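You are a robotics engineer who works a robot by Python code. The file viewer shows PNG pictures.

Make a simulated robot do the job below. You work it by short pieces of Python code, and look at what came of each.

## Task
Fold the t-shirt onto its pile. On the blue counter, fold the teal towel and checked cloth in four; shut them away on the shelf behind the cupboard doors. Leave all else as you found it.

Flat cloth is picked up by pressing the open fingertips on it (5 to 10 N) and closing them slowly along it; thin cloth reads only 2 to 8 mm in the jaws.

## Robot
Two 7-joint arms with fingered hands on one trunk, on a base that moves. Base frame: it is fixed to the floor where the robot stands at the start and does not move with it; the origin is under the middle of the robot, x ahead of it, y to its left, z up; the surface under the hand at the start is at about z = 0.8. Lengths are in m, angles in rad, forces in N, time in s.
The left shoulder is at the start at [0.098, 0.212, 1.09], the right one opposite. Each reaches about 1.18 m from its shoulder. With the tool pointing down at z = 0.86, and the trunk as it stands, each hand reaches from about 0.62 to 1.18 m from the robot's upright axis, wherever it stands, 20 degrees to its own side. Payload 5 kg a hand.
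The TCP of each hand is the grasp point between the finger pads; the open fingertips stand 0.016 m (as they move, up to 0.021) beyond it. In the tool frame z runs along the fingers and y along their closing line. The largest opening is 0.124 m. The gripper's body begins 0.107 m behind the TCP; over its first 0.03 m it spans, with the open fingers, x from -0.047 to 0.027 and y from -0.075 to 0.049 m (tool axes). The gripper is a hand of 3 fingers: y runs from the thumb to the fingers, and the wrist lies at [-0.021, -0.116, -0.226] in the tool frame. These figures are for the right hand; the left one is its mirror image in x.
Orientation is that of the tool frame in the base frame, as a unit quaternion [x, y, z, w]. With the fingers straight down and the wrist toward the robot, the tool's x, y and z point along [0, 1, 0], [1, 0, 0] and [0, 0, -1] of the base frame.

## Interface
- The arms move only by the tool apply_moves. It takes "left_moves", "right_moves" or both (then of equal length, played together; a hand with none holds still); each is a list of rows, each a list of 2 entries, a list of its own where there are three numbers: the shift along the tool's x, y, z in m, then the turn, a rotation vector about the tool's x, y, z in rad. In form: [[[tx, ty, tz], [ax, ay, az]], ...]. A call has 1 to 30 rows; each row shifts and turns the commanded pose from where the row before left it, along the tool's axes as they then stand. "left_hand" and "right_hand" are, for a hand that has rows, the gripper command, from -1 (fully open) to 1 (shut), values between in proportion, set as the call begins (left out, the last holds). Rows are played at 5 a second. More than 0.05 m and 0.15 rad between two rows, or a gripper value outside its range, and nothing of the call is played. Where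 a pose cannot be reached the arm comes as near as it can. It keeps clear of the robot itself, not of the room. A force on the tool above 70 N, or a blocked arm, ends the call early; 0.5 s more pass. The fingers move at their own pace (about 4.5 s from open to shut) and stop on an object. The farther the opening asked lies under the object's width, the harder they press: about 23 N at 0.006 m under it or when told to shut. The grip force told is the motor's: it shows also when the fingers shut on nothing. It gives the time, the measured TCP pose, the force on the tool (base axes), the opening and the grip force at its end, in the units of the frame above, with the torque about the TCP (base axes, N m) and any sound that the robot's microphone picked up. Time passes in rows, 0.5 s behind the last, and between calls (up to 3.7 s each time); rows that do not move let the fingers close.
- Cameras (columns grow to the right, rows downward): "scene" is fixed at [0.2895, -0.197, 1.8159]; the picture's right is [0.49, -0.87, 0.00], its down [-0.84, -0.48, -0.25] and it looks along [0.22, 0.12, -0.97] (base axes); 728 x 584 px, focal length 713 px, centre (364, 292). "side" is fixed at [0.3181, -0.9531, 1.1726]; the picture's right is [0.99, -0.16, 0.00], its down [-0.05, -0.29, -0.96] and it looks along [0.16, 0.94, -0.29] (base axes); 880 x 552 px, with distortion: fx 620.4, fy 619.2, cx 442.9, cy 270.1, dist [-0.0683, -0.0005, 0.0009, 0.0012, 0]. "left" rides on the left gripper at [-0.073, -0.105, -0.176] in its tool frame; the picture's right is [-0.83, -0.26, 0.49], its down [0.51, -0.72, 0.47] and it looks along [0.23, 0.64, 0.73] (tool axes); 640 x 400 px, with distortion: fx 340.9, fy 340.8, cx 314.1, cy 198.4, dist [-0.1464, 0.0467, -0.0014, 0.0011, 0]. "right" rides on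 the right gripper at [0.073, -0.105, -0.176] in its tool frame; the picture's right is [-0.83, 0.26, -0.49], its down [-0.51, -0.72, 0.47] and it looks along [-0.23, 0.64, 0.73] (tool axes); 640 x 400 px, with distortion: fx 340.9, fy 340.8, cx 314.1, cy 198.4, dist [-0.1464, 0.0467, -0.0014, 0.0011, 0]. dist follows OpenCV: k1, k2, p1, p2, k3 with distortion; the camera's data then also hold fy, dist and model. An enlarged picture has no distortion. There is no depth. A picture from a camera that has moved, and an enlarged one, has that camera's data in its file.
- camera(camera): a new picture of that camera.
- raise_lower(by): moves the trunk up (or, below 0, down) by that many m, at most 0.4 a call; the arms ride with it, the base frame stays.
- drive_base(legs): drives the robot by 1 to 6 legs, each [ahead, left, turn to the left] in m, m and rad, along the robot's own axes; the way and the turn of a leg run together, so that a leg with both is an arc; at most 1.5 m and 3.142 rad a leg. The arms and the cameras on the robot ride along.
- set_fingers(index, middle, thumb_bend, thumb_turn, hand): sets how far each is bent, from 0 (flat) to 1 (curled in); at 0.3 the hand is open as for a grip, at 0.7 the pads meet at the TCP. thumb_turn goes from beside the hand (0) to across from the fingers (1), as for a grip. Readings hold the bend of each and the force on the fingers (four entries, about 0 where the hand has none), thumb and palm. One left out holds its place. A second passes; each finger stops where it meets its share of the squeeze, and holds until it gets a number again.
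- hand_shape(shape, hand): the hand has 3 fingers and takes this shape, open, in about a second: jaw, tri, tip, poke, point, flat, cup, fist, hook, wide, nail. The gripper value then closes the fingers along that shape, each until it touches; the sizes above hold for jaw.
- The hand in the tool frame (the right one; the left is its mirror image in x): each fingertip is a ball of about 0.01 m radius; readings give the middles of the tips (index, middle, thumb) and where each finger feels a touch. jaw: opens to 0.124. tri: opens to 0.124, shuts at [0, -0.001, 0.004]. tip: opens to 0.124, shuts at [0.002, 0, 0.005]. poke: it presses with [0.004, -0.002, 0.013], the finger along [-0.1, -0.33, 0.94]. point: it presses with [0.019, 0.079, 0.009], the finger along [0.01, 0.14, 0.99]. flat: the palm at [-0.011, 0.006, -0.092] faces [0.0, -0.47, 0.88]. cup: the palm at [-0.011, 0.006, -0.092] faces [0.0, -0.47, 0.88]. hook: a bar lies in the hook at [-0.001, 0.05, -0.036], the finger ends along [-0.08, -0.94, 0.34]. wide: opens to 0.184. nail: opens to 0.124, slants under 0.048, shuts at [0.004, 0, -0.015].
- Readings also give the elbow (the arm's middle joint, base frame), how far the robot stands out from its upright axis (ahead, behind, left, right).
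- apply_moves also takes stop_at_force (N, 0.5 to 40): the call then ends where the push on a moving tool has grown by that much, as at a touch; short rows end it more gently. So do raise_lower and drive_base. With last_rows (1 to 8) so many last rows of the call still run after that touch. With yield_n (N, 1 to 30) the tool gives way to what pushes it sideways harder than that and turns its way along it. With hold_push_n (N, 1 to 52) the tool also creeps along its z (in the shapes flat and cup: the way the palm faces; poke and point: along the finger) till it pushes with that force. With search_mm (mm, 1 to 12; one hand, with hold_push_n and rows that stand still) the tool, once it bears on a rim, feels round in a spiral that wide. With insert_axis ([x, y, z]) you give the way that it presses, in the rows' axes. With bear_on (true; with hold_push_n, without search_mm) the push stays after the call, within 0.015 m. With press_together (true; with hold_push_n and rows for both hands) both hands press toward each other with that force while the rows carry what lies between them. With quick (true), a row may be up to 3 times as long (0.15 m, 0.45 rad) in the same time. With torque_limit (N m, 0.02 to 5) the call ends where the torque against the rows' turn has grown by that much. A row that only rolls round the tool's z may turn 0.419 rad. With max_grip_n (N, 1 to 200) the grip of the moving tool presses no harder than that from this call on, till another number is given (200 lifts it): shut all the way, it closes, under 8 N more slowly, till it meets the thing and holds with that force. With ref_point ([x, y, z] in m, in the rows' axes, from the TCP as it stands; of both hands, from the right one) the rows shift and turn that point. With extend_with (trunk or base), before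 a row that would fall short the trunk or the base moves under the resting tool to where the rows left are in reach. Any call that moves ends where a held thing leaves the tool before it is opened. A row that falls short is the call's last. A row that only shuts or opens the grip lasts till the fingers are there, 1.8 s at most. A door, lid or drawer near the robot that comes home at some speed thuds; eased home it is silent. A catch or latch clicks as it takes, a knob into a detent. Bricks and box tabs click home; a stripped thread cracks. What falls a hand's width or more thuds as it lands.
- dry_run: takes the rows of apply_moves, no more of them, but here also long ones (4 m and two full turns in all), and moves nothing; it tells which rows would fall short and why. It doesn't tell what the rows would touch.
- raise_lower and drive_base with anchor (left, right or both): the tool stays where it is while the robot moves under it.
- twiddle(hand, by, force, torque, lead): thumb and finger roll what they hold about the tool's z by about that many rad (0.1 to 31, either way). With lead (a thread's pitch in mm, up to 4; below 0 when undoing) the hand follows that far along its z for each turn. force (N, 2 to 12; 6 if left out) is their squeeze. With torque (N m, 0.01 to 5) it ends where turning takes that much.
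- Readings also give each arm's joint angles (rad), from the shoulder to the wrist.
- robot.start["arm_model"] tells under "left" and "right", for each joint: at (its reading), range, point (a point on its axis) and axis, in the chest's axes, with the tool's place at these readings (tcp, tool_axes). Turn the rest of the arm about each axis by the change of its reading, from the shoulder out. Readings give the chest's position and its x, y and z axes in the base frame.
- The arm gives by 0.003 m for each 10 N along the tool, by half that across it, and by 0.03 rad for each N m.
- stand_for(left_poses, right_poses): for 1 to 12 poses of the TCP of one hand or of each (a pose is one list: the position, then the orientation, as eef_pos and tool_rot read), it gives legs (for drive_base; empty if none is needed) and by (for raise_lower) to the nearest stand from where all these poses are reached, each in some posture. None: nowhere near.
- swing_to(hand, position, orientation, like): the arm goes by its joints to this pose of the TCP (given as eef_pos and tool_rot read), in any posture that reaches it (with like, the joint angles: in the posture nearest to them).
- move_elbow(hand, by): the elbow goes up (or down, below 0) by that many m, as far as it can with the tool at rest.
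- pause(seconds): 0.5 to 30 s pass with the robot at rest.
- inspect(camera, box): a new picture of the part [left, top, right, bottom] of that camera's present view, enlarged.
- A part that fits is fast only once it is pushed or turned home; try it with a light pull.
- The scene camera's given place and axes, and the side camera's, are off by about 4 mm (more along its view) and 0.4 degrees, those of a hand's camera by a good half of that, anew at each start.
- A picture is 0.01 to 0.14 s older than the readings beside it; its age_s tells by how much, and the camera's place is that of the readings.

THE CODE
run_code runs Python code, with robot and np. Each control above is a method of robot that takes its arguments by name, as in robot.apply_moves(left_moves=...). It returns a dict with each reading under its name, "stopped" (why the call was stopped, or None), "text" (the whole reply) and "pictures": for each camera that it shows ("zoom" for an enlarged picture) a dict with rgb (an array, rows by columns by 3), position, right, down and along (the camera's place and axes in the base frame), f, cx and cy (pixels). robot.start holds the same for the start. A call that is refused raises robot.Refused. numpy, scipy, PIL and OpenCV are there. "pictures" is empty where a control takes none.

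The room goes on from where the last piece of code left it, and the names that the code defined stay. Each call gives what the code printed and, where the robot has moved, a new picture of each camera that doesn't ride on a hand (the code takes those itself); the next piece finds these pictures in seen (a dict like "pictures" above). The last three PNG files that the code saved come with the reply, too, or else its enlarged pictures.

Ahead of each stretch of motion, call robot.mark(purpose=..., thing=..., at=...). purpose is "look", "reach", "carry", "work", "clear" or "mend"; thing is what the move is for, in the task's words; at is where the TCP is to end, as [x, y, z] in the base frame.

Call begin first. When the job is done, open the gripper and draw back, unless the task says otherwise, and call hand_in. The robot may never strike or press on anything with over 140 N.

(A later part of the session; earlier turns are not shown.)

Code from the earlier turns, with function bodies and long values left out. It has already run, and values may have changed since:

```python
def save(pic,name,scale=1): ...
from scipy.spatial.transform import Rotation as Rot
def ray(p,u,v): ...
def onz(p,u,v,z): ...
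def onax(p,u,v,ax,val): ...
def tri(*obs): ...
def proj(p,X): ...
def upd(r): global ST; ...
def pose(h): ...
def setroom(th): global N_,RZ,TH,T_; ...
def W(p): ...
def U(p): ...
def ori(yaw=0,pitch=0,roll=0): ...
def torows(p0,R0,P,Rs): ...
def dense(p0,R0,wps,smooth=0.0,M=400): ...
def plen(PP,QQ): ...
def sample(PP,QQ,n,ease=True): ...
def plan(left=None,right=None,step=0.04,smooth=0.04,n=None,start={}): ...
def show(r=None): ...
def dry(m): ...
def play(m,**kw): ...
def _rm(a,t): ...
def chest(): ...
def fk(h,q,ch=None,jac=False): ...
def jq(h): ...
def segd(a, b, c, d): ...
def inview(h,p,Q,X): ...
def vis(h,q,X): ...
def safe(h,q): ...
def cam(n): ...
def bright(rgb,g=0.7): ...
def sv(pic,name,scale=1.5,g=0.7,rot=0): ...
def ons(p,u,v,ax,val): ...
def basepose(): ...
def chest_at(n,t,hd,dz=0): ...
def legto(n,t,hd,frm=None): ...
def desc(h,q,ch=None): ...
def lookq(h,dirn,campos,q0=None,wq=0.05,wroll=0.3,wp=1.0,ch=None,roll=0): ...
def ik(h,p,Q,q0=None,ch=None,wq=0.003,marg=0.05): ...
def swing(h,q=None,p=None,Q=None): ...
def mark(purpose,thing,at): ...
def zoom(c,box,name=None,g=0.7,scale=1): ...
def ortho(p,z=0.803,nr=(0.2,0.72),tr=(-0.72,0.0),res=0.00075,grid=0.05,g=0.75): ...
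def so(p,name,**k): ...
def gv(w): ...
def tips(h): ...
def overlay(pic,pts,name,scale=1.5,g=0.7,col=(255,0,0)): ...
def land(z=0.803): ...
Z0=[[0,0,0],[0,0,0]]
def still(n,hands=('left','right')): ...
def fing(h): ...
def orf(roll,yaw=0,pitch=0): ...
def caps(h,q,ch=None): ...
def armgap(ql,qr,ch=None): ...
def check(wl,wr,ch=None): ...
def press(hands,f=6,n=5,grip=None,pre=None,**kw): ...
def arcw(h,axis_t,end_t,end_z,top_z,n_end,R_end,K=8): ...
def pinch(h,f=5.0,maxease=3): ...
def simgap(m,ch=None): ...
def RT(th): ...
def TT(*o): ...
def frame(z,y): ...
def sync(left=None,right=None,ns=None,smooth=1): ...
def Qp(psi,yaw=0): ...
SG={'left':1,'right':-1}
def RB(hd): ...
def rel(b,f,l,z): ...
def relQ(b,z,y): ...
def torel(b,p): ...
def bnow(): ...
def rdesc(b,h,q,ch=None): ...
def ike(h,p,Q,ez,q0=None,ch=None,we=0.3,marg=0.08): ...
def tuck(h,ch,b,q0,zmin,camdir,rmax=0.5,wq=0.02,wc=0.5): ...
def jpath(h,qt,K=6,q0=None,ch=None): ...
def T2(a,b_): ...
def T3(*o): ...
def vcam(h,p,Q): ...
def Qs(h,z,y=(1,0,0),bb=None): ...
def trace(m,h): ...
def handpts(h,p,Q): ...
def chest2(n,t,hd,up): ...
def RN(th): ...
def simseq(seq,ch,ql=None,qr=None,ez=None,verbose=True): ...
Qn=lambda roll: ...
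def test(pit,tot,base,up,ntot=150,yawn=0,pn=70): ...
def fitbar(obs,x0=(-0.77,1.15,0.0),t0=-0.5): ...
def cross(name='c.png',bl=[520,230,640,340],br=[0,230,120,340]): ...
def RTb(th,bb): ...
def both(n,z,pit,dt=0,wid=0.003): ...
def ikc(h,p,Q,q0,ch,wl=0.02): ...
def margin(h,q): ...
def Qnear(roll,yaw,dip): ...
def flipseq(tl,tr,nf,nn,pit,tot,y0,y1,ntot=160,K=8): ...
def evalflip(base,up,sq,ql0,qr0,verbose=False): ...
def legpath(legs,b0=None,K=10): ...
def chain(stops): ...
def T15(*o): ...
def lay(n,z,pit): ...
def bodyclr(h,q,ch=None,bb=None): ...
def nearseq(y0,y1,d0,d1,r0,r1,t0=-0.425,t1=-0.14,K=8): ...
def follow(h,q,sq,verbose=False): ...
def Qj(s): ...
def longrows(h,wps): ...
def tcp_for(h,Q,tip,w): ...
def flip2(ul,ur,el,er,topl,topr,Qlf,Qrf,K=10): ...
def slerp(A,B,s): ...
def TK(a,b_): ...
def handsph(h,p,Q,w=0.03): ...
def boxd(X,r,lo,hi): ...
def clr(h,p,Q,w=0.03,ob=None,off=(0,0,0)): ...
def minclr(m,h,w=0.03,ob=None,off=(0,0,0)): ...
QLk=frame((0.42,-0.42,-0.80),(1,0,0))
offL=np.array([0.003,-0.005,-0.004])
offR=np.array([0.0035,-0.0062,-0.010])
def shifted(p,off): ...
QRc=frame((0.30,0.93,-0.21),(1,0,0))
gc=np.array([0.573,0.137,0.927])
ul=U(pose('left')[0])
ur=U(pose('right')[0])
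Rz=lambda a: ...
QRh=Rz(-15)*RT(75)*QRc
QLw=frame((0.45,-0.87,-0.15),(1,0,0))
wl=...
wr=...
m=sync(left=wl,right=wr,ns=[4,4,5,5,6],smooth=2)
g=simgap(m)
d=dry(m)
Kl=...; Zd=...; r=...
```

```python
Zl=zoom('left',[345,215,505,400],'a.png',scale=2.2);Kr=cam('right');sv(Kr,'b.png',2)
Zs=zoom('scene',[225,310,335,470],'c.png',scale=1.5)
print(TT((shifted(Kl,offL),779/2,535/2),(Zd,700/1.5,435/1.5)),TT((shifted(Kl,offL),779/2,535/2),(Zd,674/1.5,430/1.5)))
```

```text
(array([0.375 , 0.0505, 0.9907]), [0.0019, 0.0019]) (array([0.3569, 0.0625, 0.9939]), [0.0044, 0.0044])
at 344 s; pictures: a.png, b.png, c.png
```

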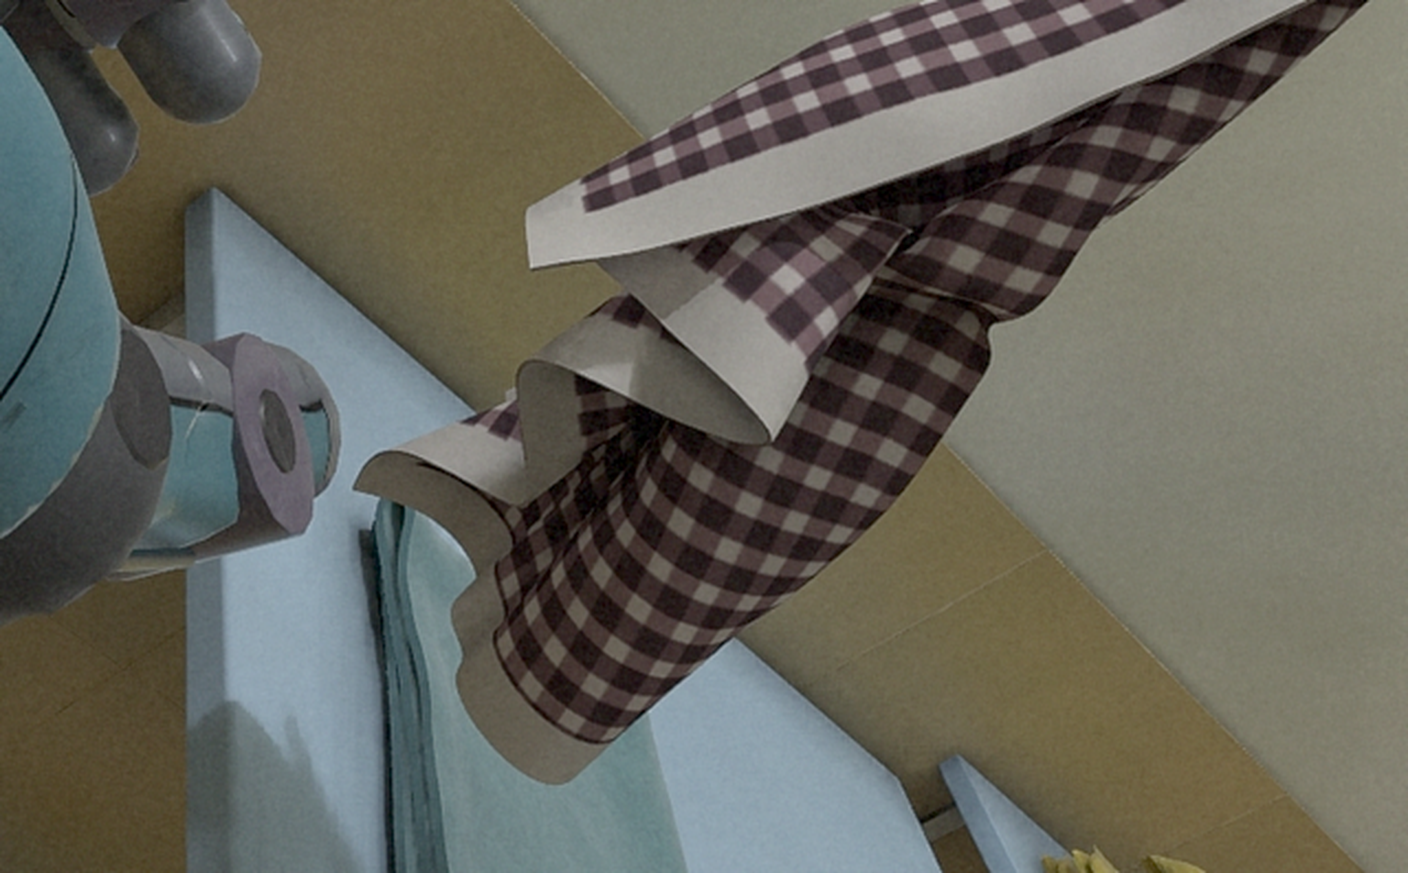

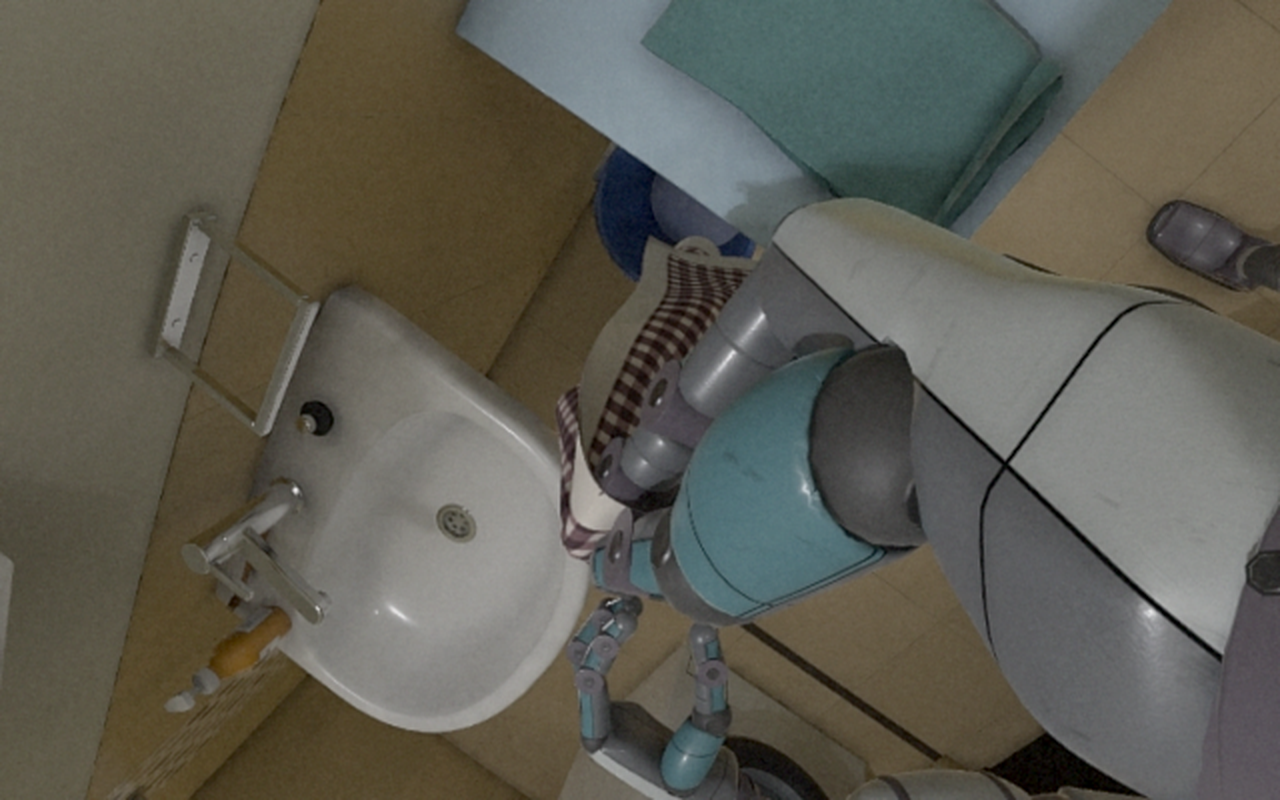

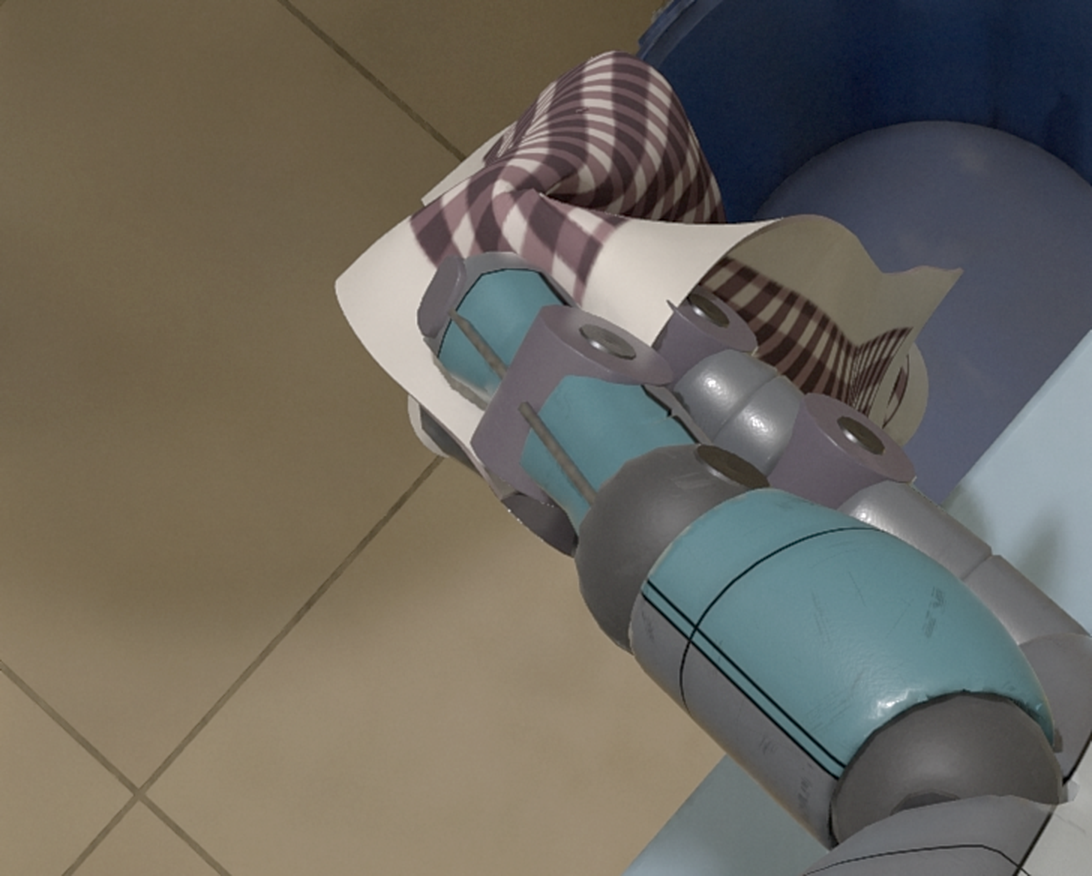

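```python
import inspect as _i
show()
```

```text
<lambda> (a)
left room [0.2498 0.1802 0.9984] z-ax [ 0.46 -0.88 -0.15] y-ax [0.89 0.45 0.08] F [-1.9 -0.4 -0.6] w 0.0347 gf 0.2 elb [-0.32  0.1   0.91]
right room [ 0.3408 -0.0193  1.2149] z-ax [ 0.12  0.93 -0.35] y-ax [ 0.23 -0.37 -0.9 ] F [1.9 0.6 2.6] w 0.0 gf 22.3 elb [ 0.16 -0.51  1.11]
base room [-0.33   -0.3137] 11.4 chest [-0.3195 -0.3146  1.351 ] out [0.74, 0.26, 0.62, 0.37]
at 344 s; pictures: none, as the robot has not moved
```

```python
Pl=cam('left');Pr=cam('right');Ps=cam('scene');Pd=cam('side')
sv(Pl,'Pl',2);sv(Pr,'Pr',1.5);sv(Ps,'Ps',1.5)
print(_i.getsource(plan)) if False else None
print(tips('left'),tips('right'))
```

```text
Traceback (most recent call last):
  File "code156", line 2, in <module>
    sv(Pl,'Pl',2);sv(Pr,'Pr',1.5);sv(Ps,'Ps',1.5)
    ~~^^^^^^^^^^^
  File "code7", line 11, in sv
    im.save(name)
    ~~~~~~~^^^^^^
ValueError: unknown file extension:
at 346 s; pictures: none, as the robot has not moved
```

```python
sv(Pl,'Pl.png',2);sv(Pr,'Pr.png',1.5);sv(Ps,'Ps.png',1.5)
print(tips('left'),tips('right'))
import os; print(os.getcwd())
```

```text
[[0.3085 0.1282 1.0067]
 [0.3096 0.1321 0.9846]
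 [0.2534 0.1157 0.9953]] [[ 0.3418 -0.0856  1.2112]
 [ 0.3181 -0.0806  1.206 ]
 [ 0.3278 -0.0792  1.2199]]
/workdir/runs/start0
at 346 s; pictures: Pl.png, Pr.png, Ps.png
```

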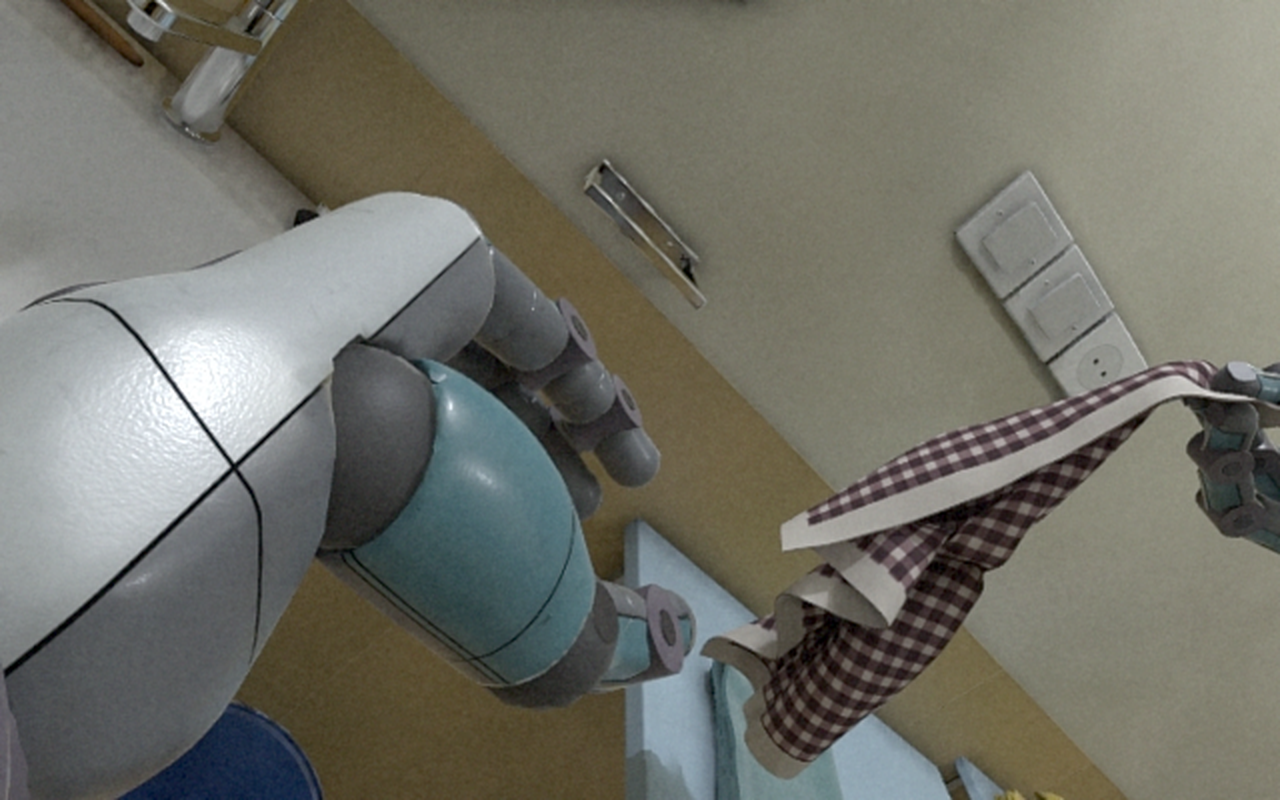

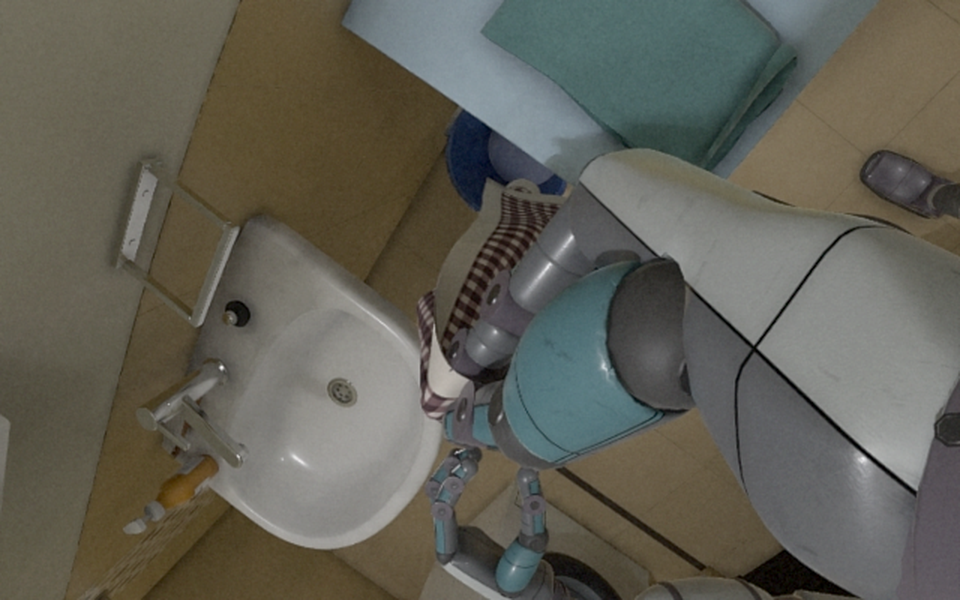

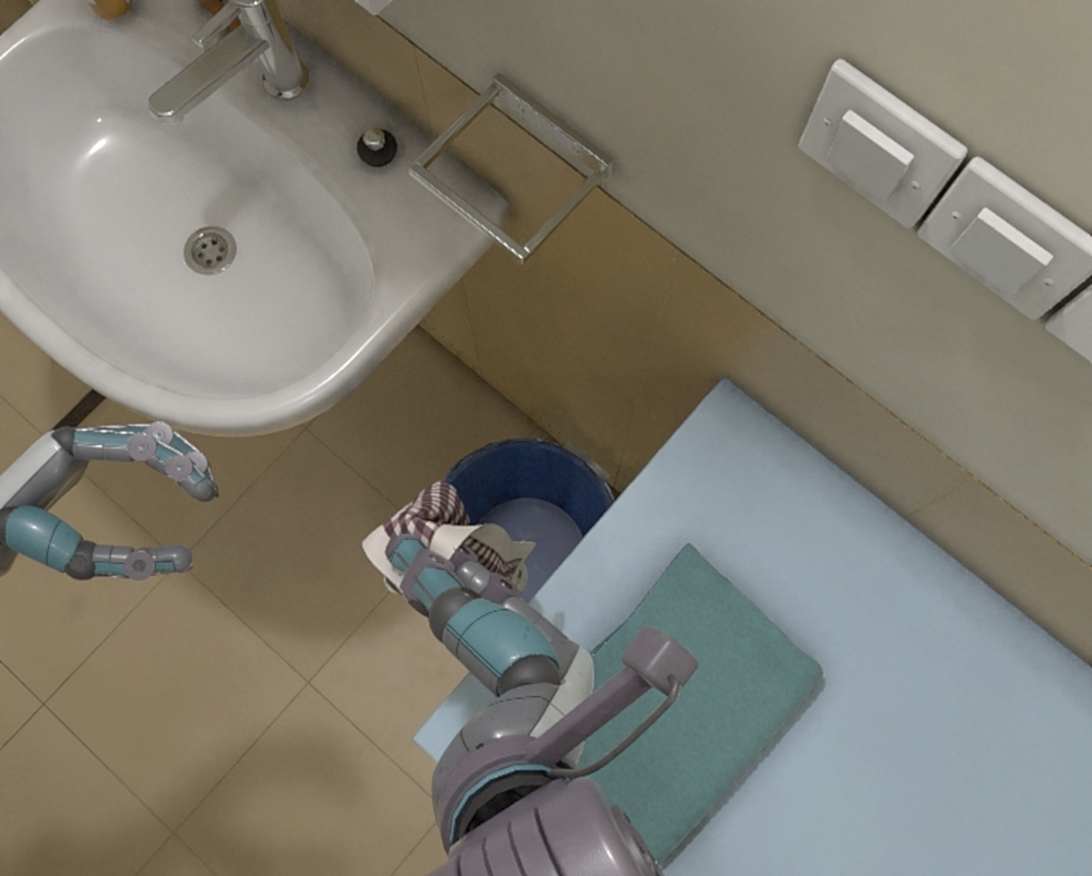

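```python
Zl=zoom('left',[340,190,540,400],'Zl.png')
Zs=zoom('scene',[220,300,380,420],'Zs.png')
sv(Pd,'Pd.png',1.5)
print(Zl['rgb'].shape,Zs['rgb'].shape)
print(proj(Pd,W([0.365,0.055,0.99])),proj(Zs,W([0.365,0.055,0.99])),proj(Zl,W([0.365,0.055,0.99])))
```

```text
(397, 640, 3) (584, 728, 3)
(array([[375.2775, 207.1776]]), array([0.9432])) (array([[203.5634, 197.8024]]), array([0.8388])) (array([[209.5376, 148.321 ]]), array([0.3587]))
at 346 s; pictures: Zl.png, Zs.png, Pd.png
```

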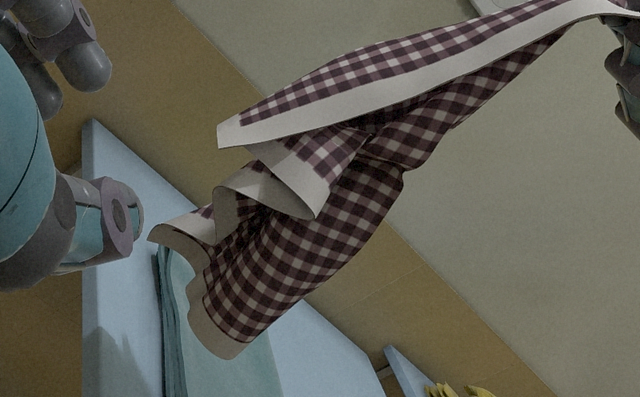

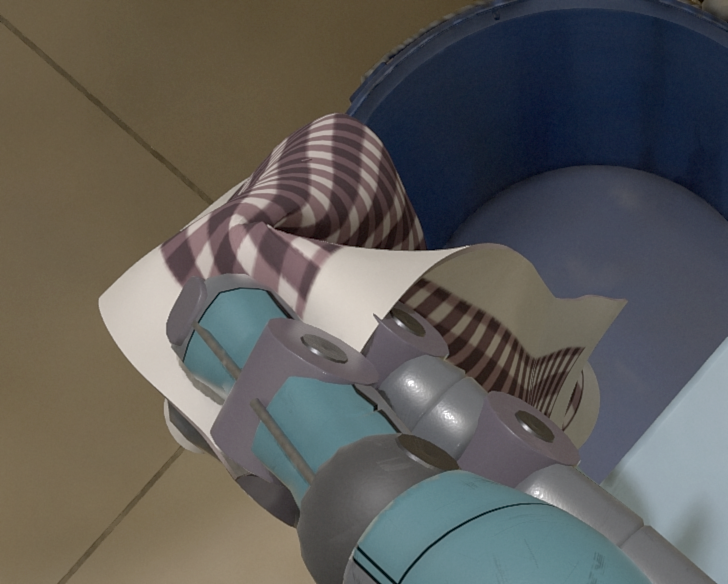

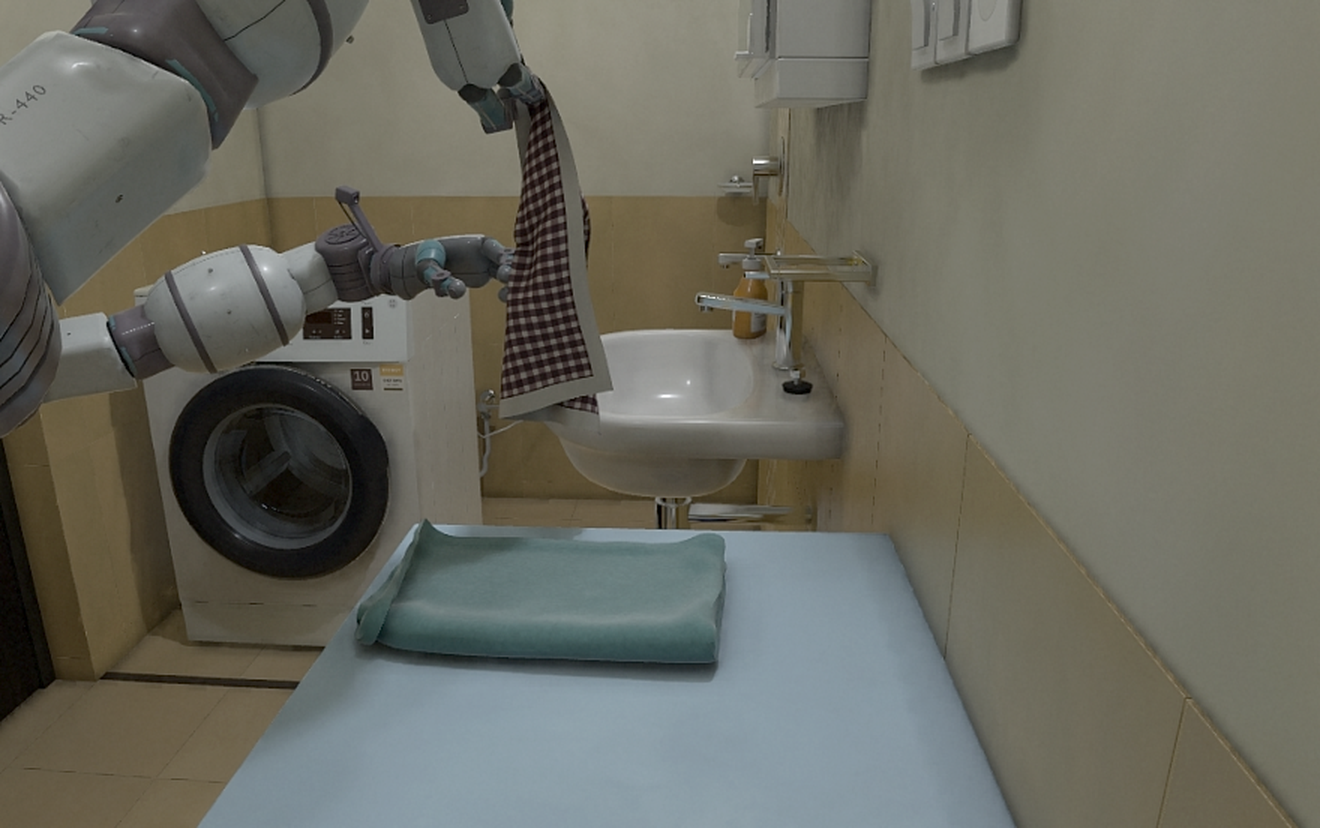

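```python
Z2=zoom('left',[380,215,480,310],'Z2.png',scale=2)
Z3=zoom('side',[310,40,430,300],'Z3.png',scale=1.5)
Z4=zoom('right',[250,90,400,300],'Z4.png',scale=2)
print(U(Z2['position']),Z2['f'],Z2['rgb'].shape)
for nm in ['right','down','along']: print(nm,U(Z2[nm]))
```

```text
[0.0764 0.2743 1.0906] 1341.5 (397, 640, 3)
right [-0.0105 -0.6953  0.7187]
down [-0.4261 -0.6471 -0.6323]
along [ 0.9047 -0.3128 -0.2894]
at 346 s; pictures: Z2.png, Z3.png, Z4.png
```

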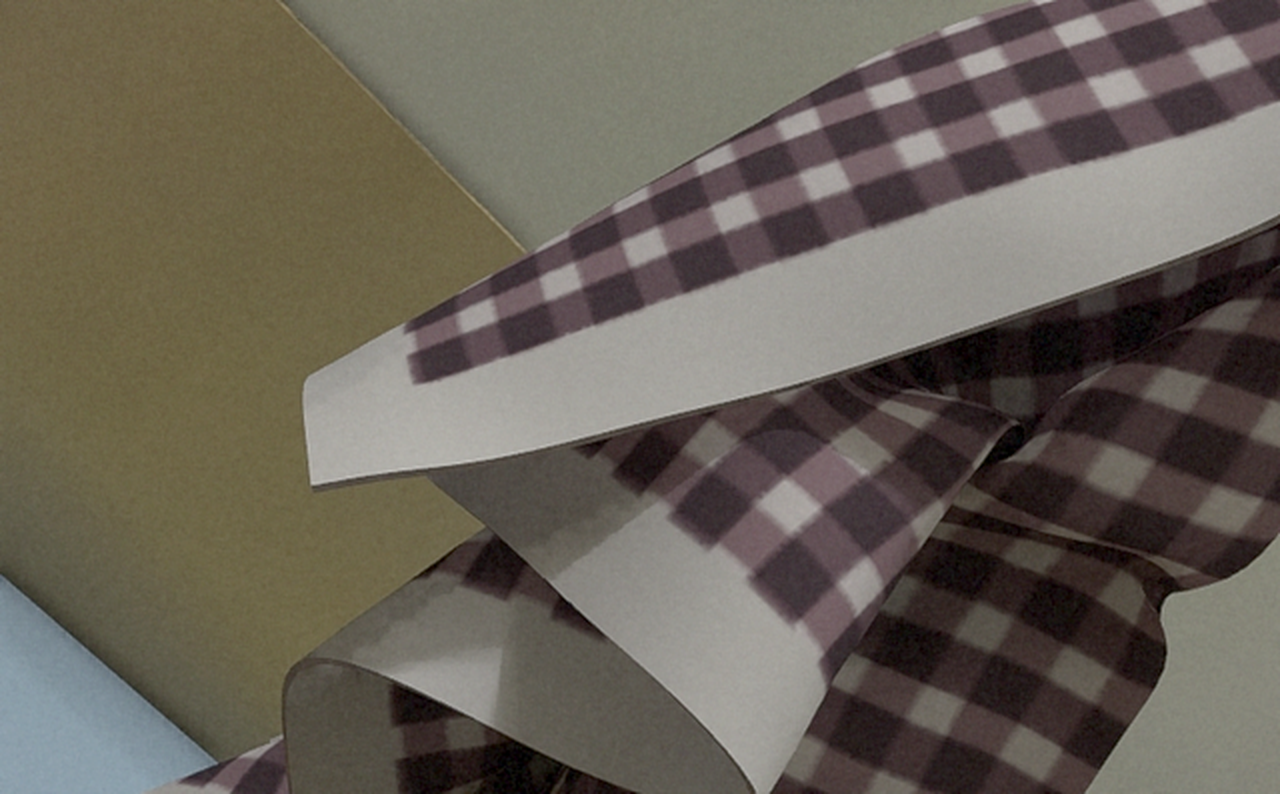

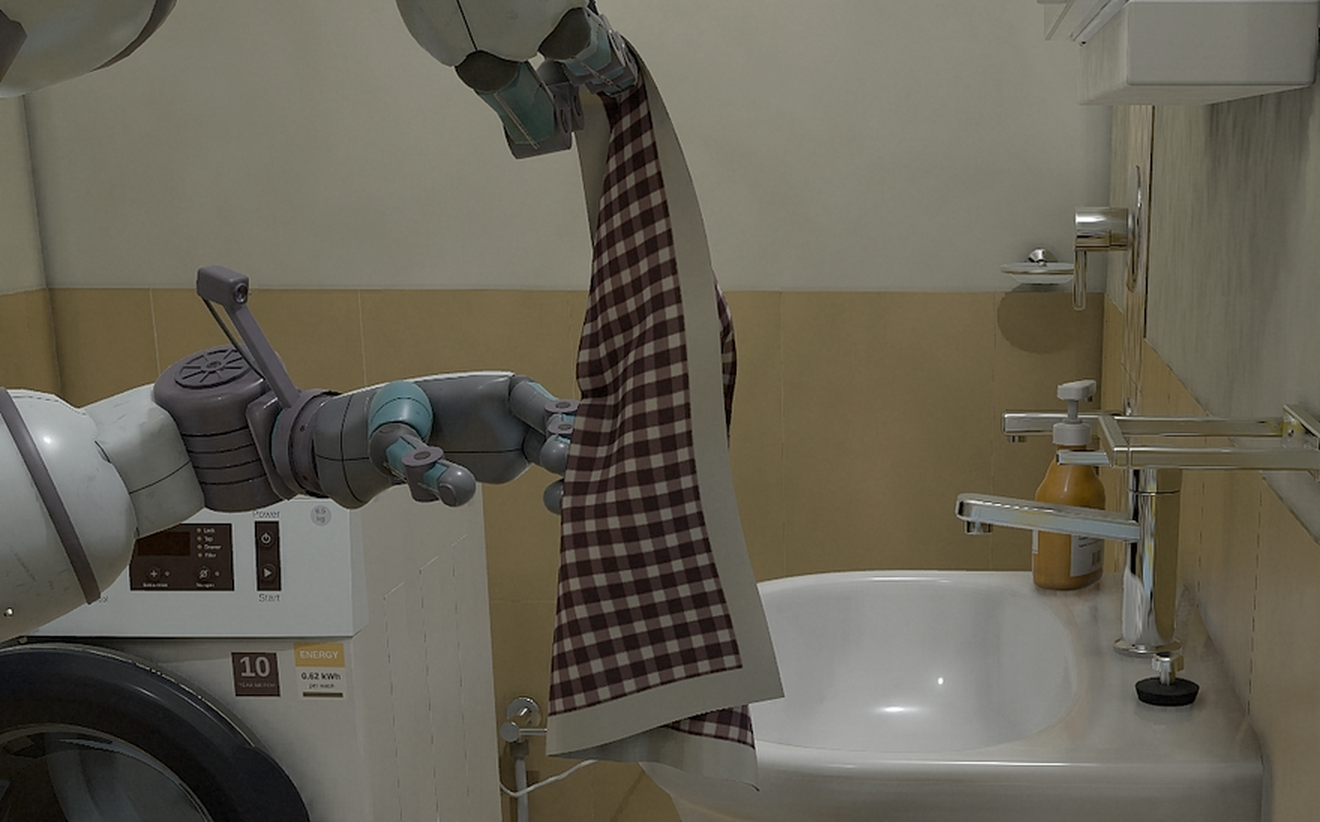

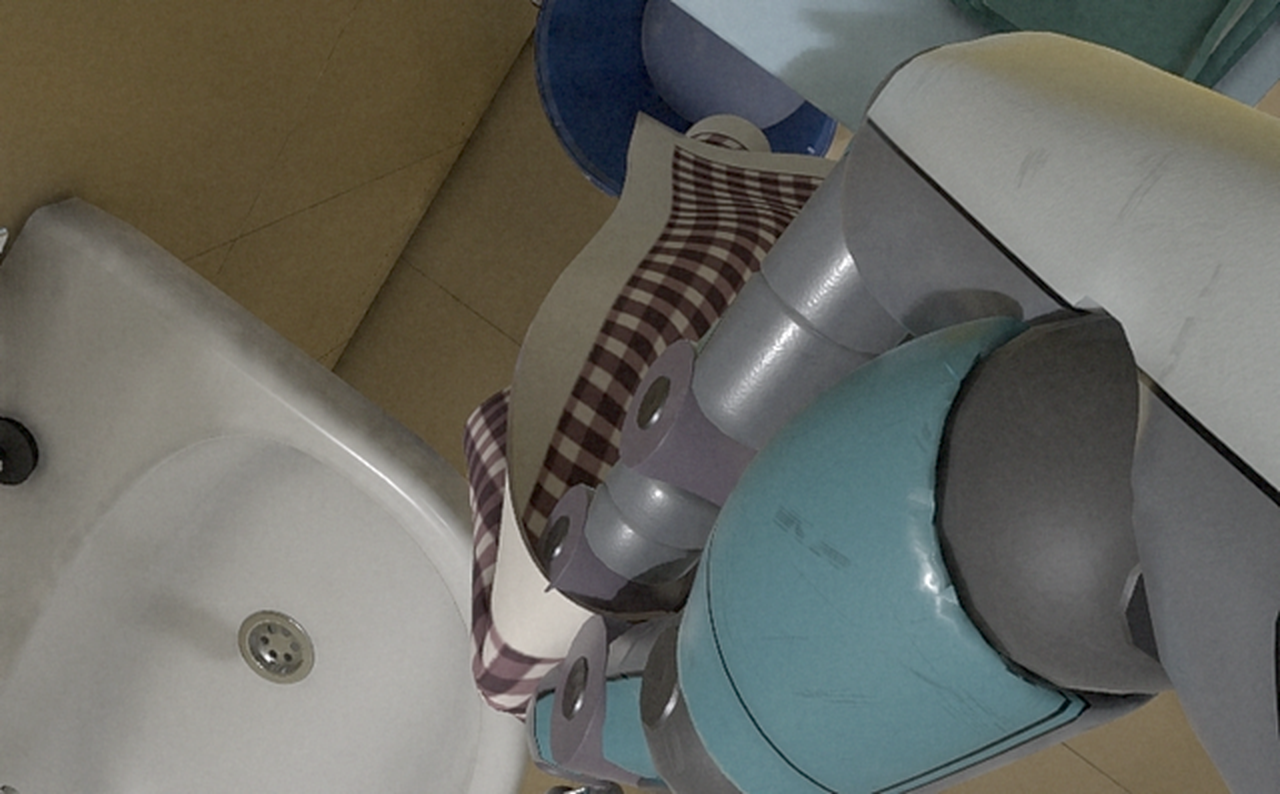

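```python
import cv2
offR=np.array([0.002,-0.006,-0.010]); offL=np.array([0.003,-0.007,-0.004])
Z4s=shifted(Z4,offR)
c=TT((Z3,783/1.5,697/1.5),(Z4s,640/2,112/2)); print('long corner',c)
c2=TT((Z3,741/1.5,667/1.5),(Z4s,676/2,148/2)); print('inner',c2)
c3=TT((Z3,783/1.5,697/1.5),(Zs,628,299)); print('scene',c3)
print(Z3['f'], U(Z3['position']))
```

```text
long corner (array([ 0.4224, -0.0291,  0.9309]), [0.0001, 0.0001])
inner (array([ 0.4034, -0.0302,  0.9451]), [0.0001, 0.0001])
scene (array([ 0.4232, -0.0392,  0.9338]), [0.0, 0.0])
1288.8 [ 0.5007 -0.8711  1.1726]
at 346 s; pictures: none, as the robot has not moved
```

```python
g=Z3['rgb'].astype(float).mean(2)
# profile along first check column next to the hem
from scipy.ndimage import map_coordinates
ys=np.arange(300,665); xs=np.interp(ys,[300,400,470,560,665],[676,681,690,708,732])
pr=map_coordinates(g,[ys/1.5,xs/1.5],order=1)
from scipy.signal import find_peaks
from scipy.ndimage import gaussian_filter1d
pk,_=find_peaks(gaussian_filter1d(pr,3),distance=18); print(ys[pk])
P3=[ons(Z3,xs[i]/1.5,ys[i]/1.5,1,-0.035) for i in pk]
P3=np.array([np.ravel(p)[:3] for p in P3]); print(np.round(P3,3)); print(np.linalg.norm(np.diff(P3,axis=0),axis=1).round(4))
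```

```text
[311 339 368 397 424 452 479 505 532 558 584 609 635]
[[ 0.38  -0.035  1.103]
 [ 0.38  -0.035  1.091]
 [ 0.381 -0.035  1.079]
 [ 0.381 -0.035  1.067]
 [ 0.382 -0.035  1.055]
 [ 0.383 -0.035  1.043]
 [ 0.384 -0.035  1.031]
 [ 0.386 -0.035  1.02 ]
 [ 0.388 -0.035  1.008]
 [ 0.39  -0.035  0.996]
 [ 0.393 -0.035  0.984]
 [ 0.395 -0.035  0.973]
 [ 0.397 -0.035  0.961]]
[0.0118 0.0123 0.0124 0.0117 0.0122 0.0119 0.0116 0.0122 0.0118 0.0119 0.0116 0.0121]
at 346 s; pictures: none, as the robot has not moved
```

```python
p=0.012; hem=0.0175
# cloth coords: a along the hem toward the right hand, b into the cloth
obj=[(0,0),(hem,hem)]; img=[(313,488),(417,384)]
r1=[(477,316),(560,282),(644,247),(735,211),(826,180),(920,147),(1017,116)]
for i,q_ in enumerate(r1): obj.append((hem+0.85*p+i*p,hem+0.8*p)); img.append(q_)
r2=[(714,160),(797,124),(890,93),(984,60)]
for i,q_ in enumerate(r2): obj.append((hem+0.85*p+(i+3)*p,hem+1.8*p)); img.append(q_)
obj=np.c_[np.array(obj),np.zeros(len(obj))]; img=np.array(img,float)/2
K=np.array([[Z2['f'],0,Z2['cx']],[0,Z2['f'],Z2['cy']],[0,0,1]])
n_,rv,tv,er=cv2.solvePnPGeneric(obj,img,K,None,flags=cv2.SOLVEPNP_IPPE)
Rc=np.c_[Z2['right'],Z2['down'],Z2['along']]
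for r_,t_,e_ in zip(rv,tv,er):
    r_,t_=cv2.solvePnPRefineLM(obj,img,K,None,r_,t_)
    R_=cv2.Rodrigues(r_)[0]
    print('corner',U(np.array(Z2['position'])+Rc@t_.ravel()),'dist',np.linalg.norm(t_).round(3),'a',U(Rc@R_[:,0]),'b',U(Rc@R_[:,1]),'nrm',U(Rc@R_[:,2]),e_)
for nn in [0.33,0.35,0.37,0.39]: print(ons(Z2,313/2,488/2,0,nn))
```

```text
corner [0.356  0.0562 0.9949] dist 0.367 a [-0.0955 -0.2607  0.9607] b [ 0.9945 -0.0668  0.0808] nrm [0.0432 0.9631 0.2656] [2.5301]
corner [0.3818 0.0358 0.9893] dist 0.401 a [-0.0231 -0.3163  0.9484] b [-0.2581  0.9184  0.3   ] nrm [-0.9659 -0.2379 -0.1029] [3.3233]
[0.33   0.0778 1.0056]
[0.35   0.0623 0.9988]
[0.37   0.0468 0.9921]
[0.39   0.0313 0.9854]
at 346 s; pictures: none, as the robot has not moved
```

```python
QLg=frame((0.87,-0.49,0.02),(0.47,0.85,0.22))
print(QLg.as_matrix().round(2))
m=plan(left=[((0.292,0.088,1.012),QLg)],step=0.03)
print(len(m['left_moves'])); print(dry(m)); print(simgap(m))
```

```text
[[ 0.16  0.63  0.76]
 [ 0.15  0.74 -0.65]
 [-0.98  0.22  0.02]]
9
every row is in reach
left fingertips at the last pose, as now bent (base frame): [[0.312, 0.104, 1.027], [0.316, 0.107, 1.003], [0.276, 0.063, 1.006]]
{'stopped': None, 'text': 'every row is in reach\nleft fingertips at the last pose, as now bent (base frame): [[0.312, 0.104, 1.027], [0.316, 0.107, 1.003], [0.276, 0.063, 1.006]]', 'every row is in reach': '', 'left fingertips at the last pose, as now bent (base frame)': [[0.312, 0.104, 1.027], [0.316, 0.107, 1.003], [0.276, 0.063, 1.006]], 'pictures': {}}
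((np.float64(0.21), 'fing', 'fing'), 8, {'left': array([ 0.2142, -0.0203,  0.4321,  1.9111,  1.3438, -0.5171,  0.1726]), 'right': array([ 1.236,  0.195, -0.707,  1.819,  0.904, -1.714,  2.817])})
at 346 s; pictures: scene, side
```

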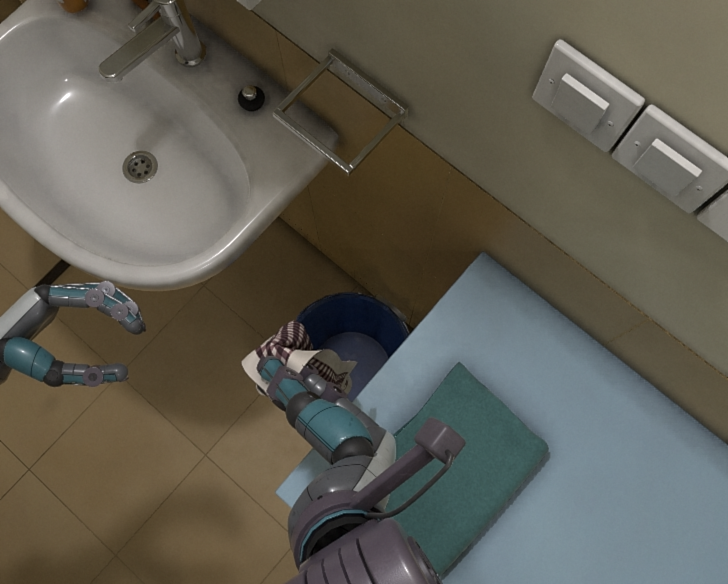

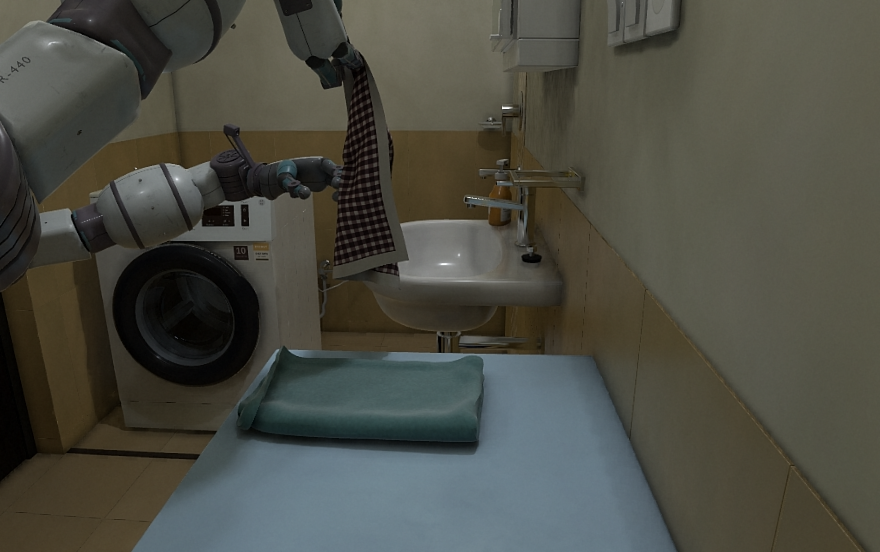

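```python
mark('reach','checked cloth',(0.372,0.05,1.015))
r=play(m); show()
P2=cam('left'); sv(P2,'P2.png',2)
print(proj(P2,W([0.356,0.056,0.995])))
```

```text
left room [0.2687 0.1437 1.0125] z-ax [ 0.87 -0.49  0.02] y-ax [0.47 0.86 0.22] F [-1.3 -1.6  1.3] w 0.0347 gf 0.1 elb [-0.38 -0.01  0.88]
right room [ 0.3407 -0.0194  1.2145] z-ax [ 0.12  0.93 -0.34] y-ax [ 0.22 -0.36 -0.91] F [1.9 0.4 2.6] w 0.0 gf 23.5 elb [ 0.16 -0.51  1.11]
base room [-0.33   -0.3137] 11.4 chest [-0.3198 -0.3151  1.351 ] out [0.74, 0.26, 0.48, 0.37]
(array([[379.846 , 358.0521]]), array([0.2775]))
at 349 s; pictures: scene, side, P2.png
```

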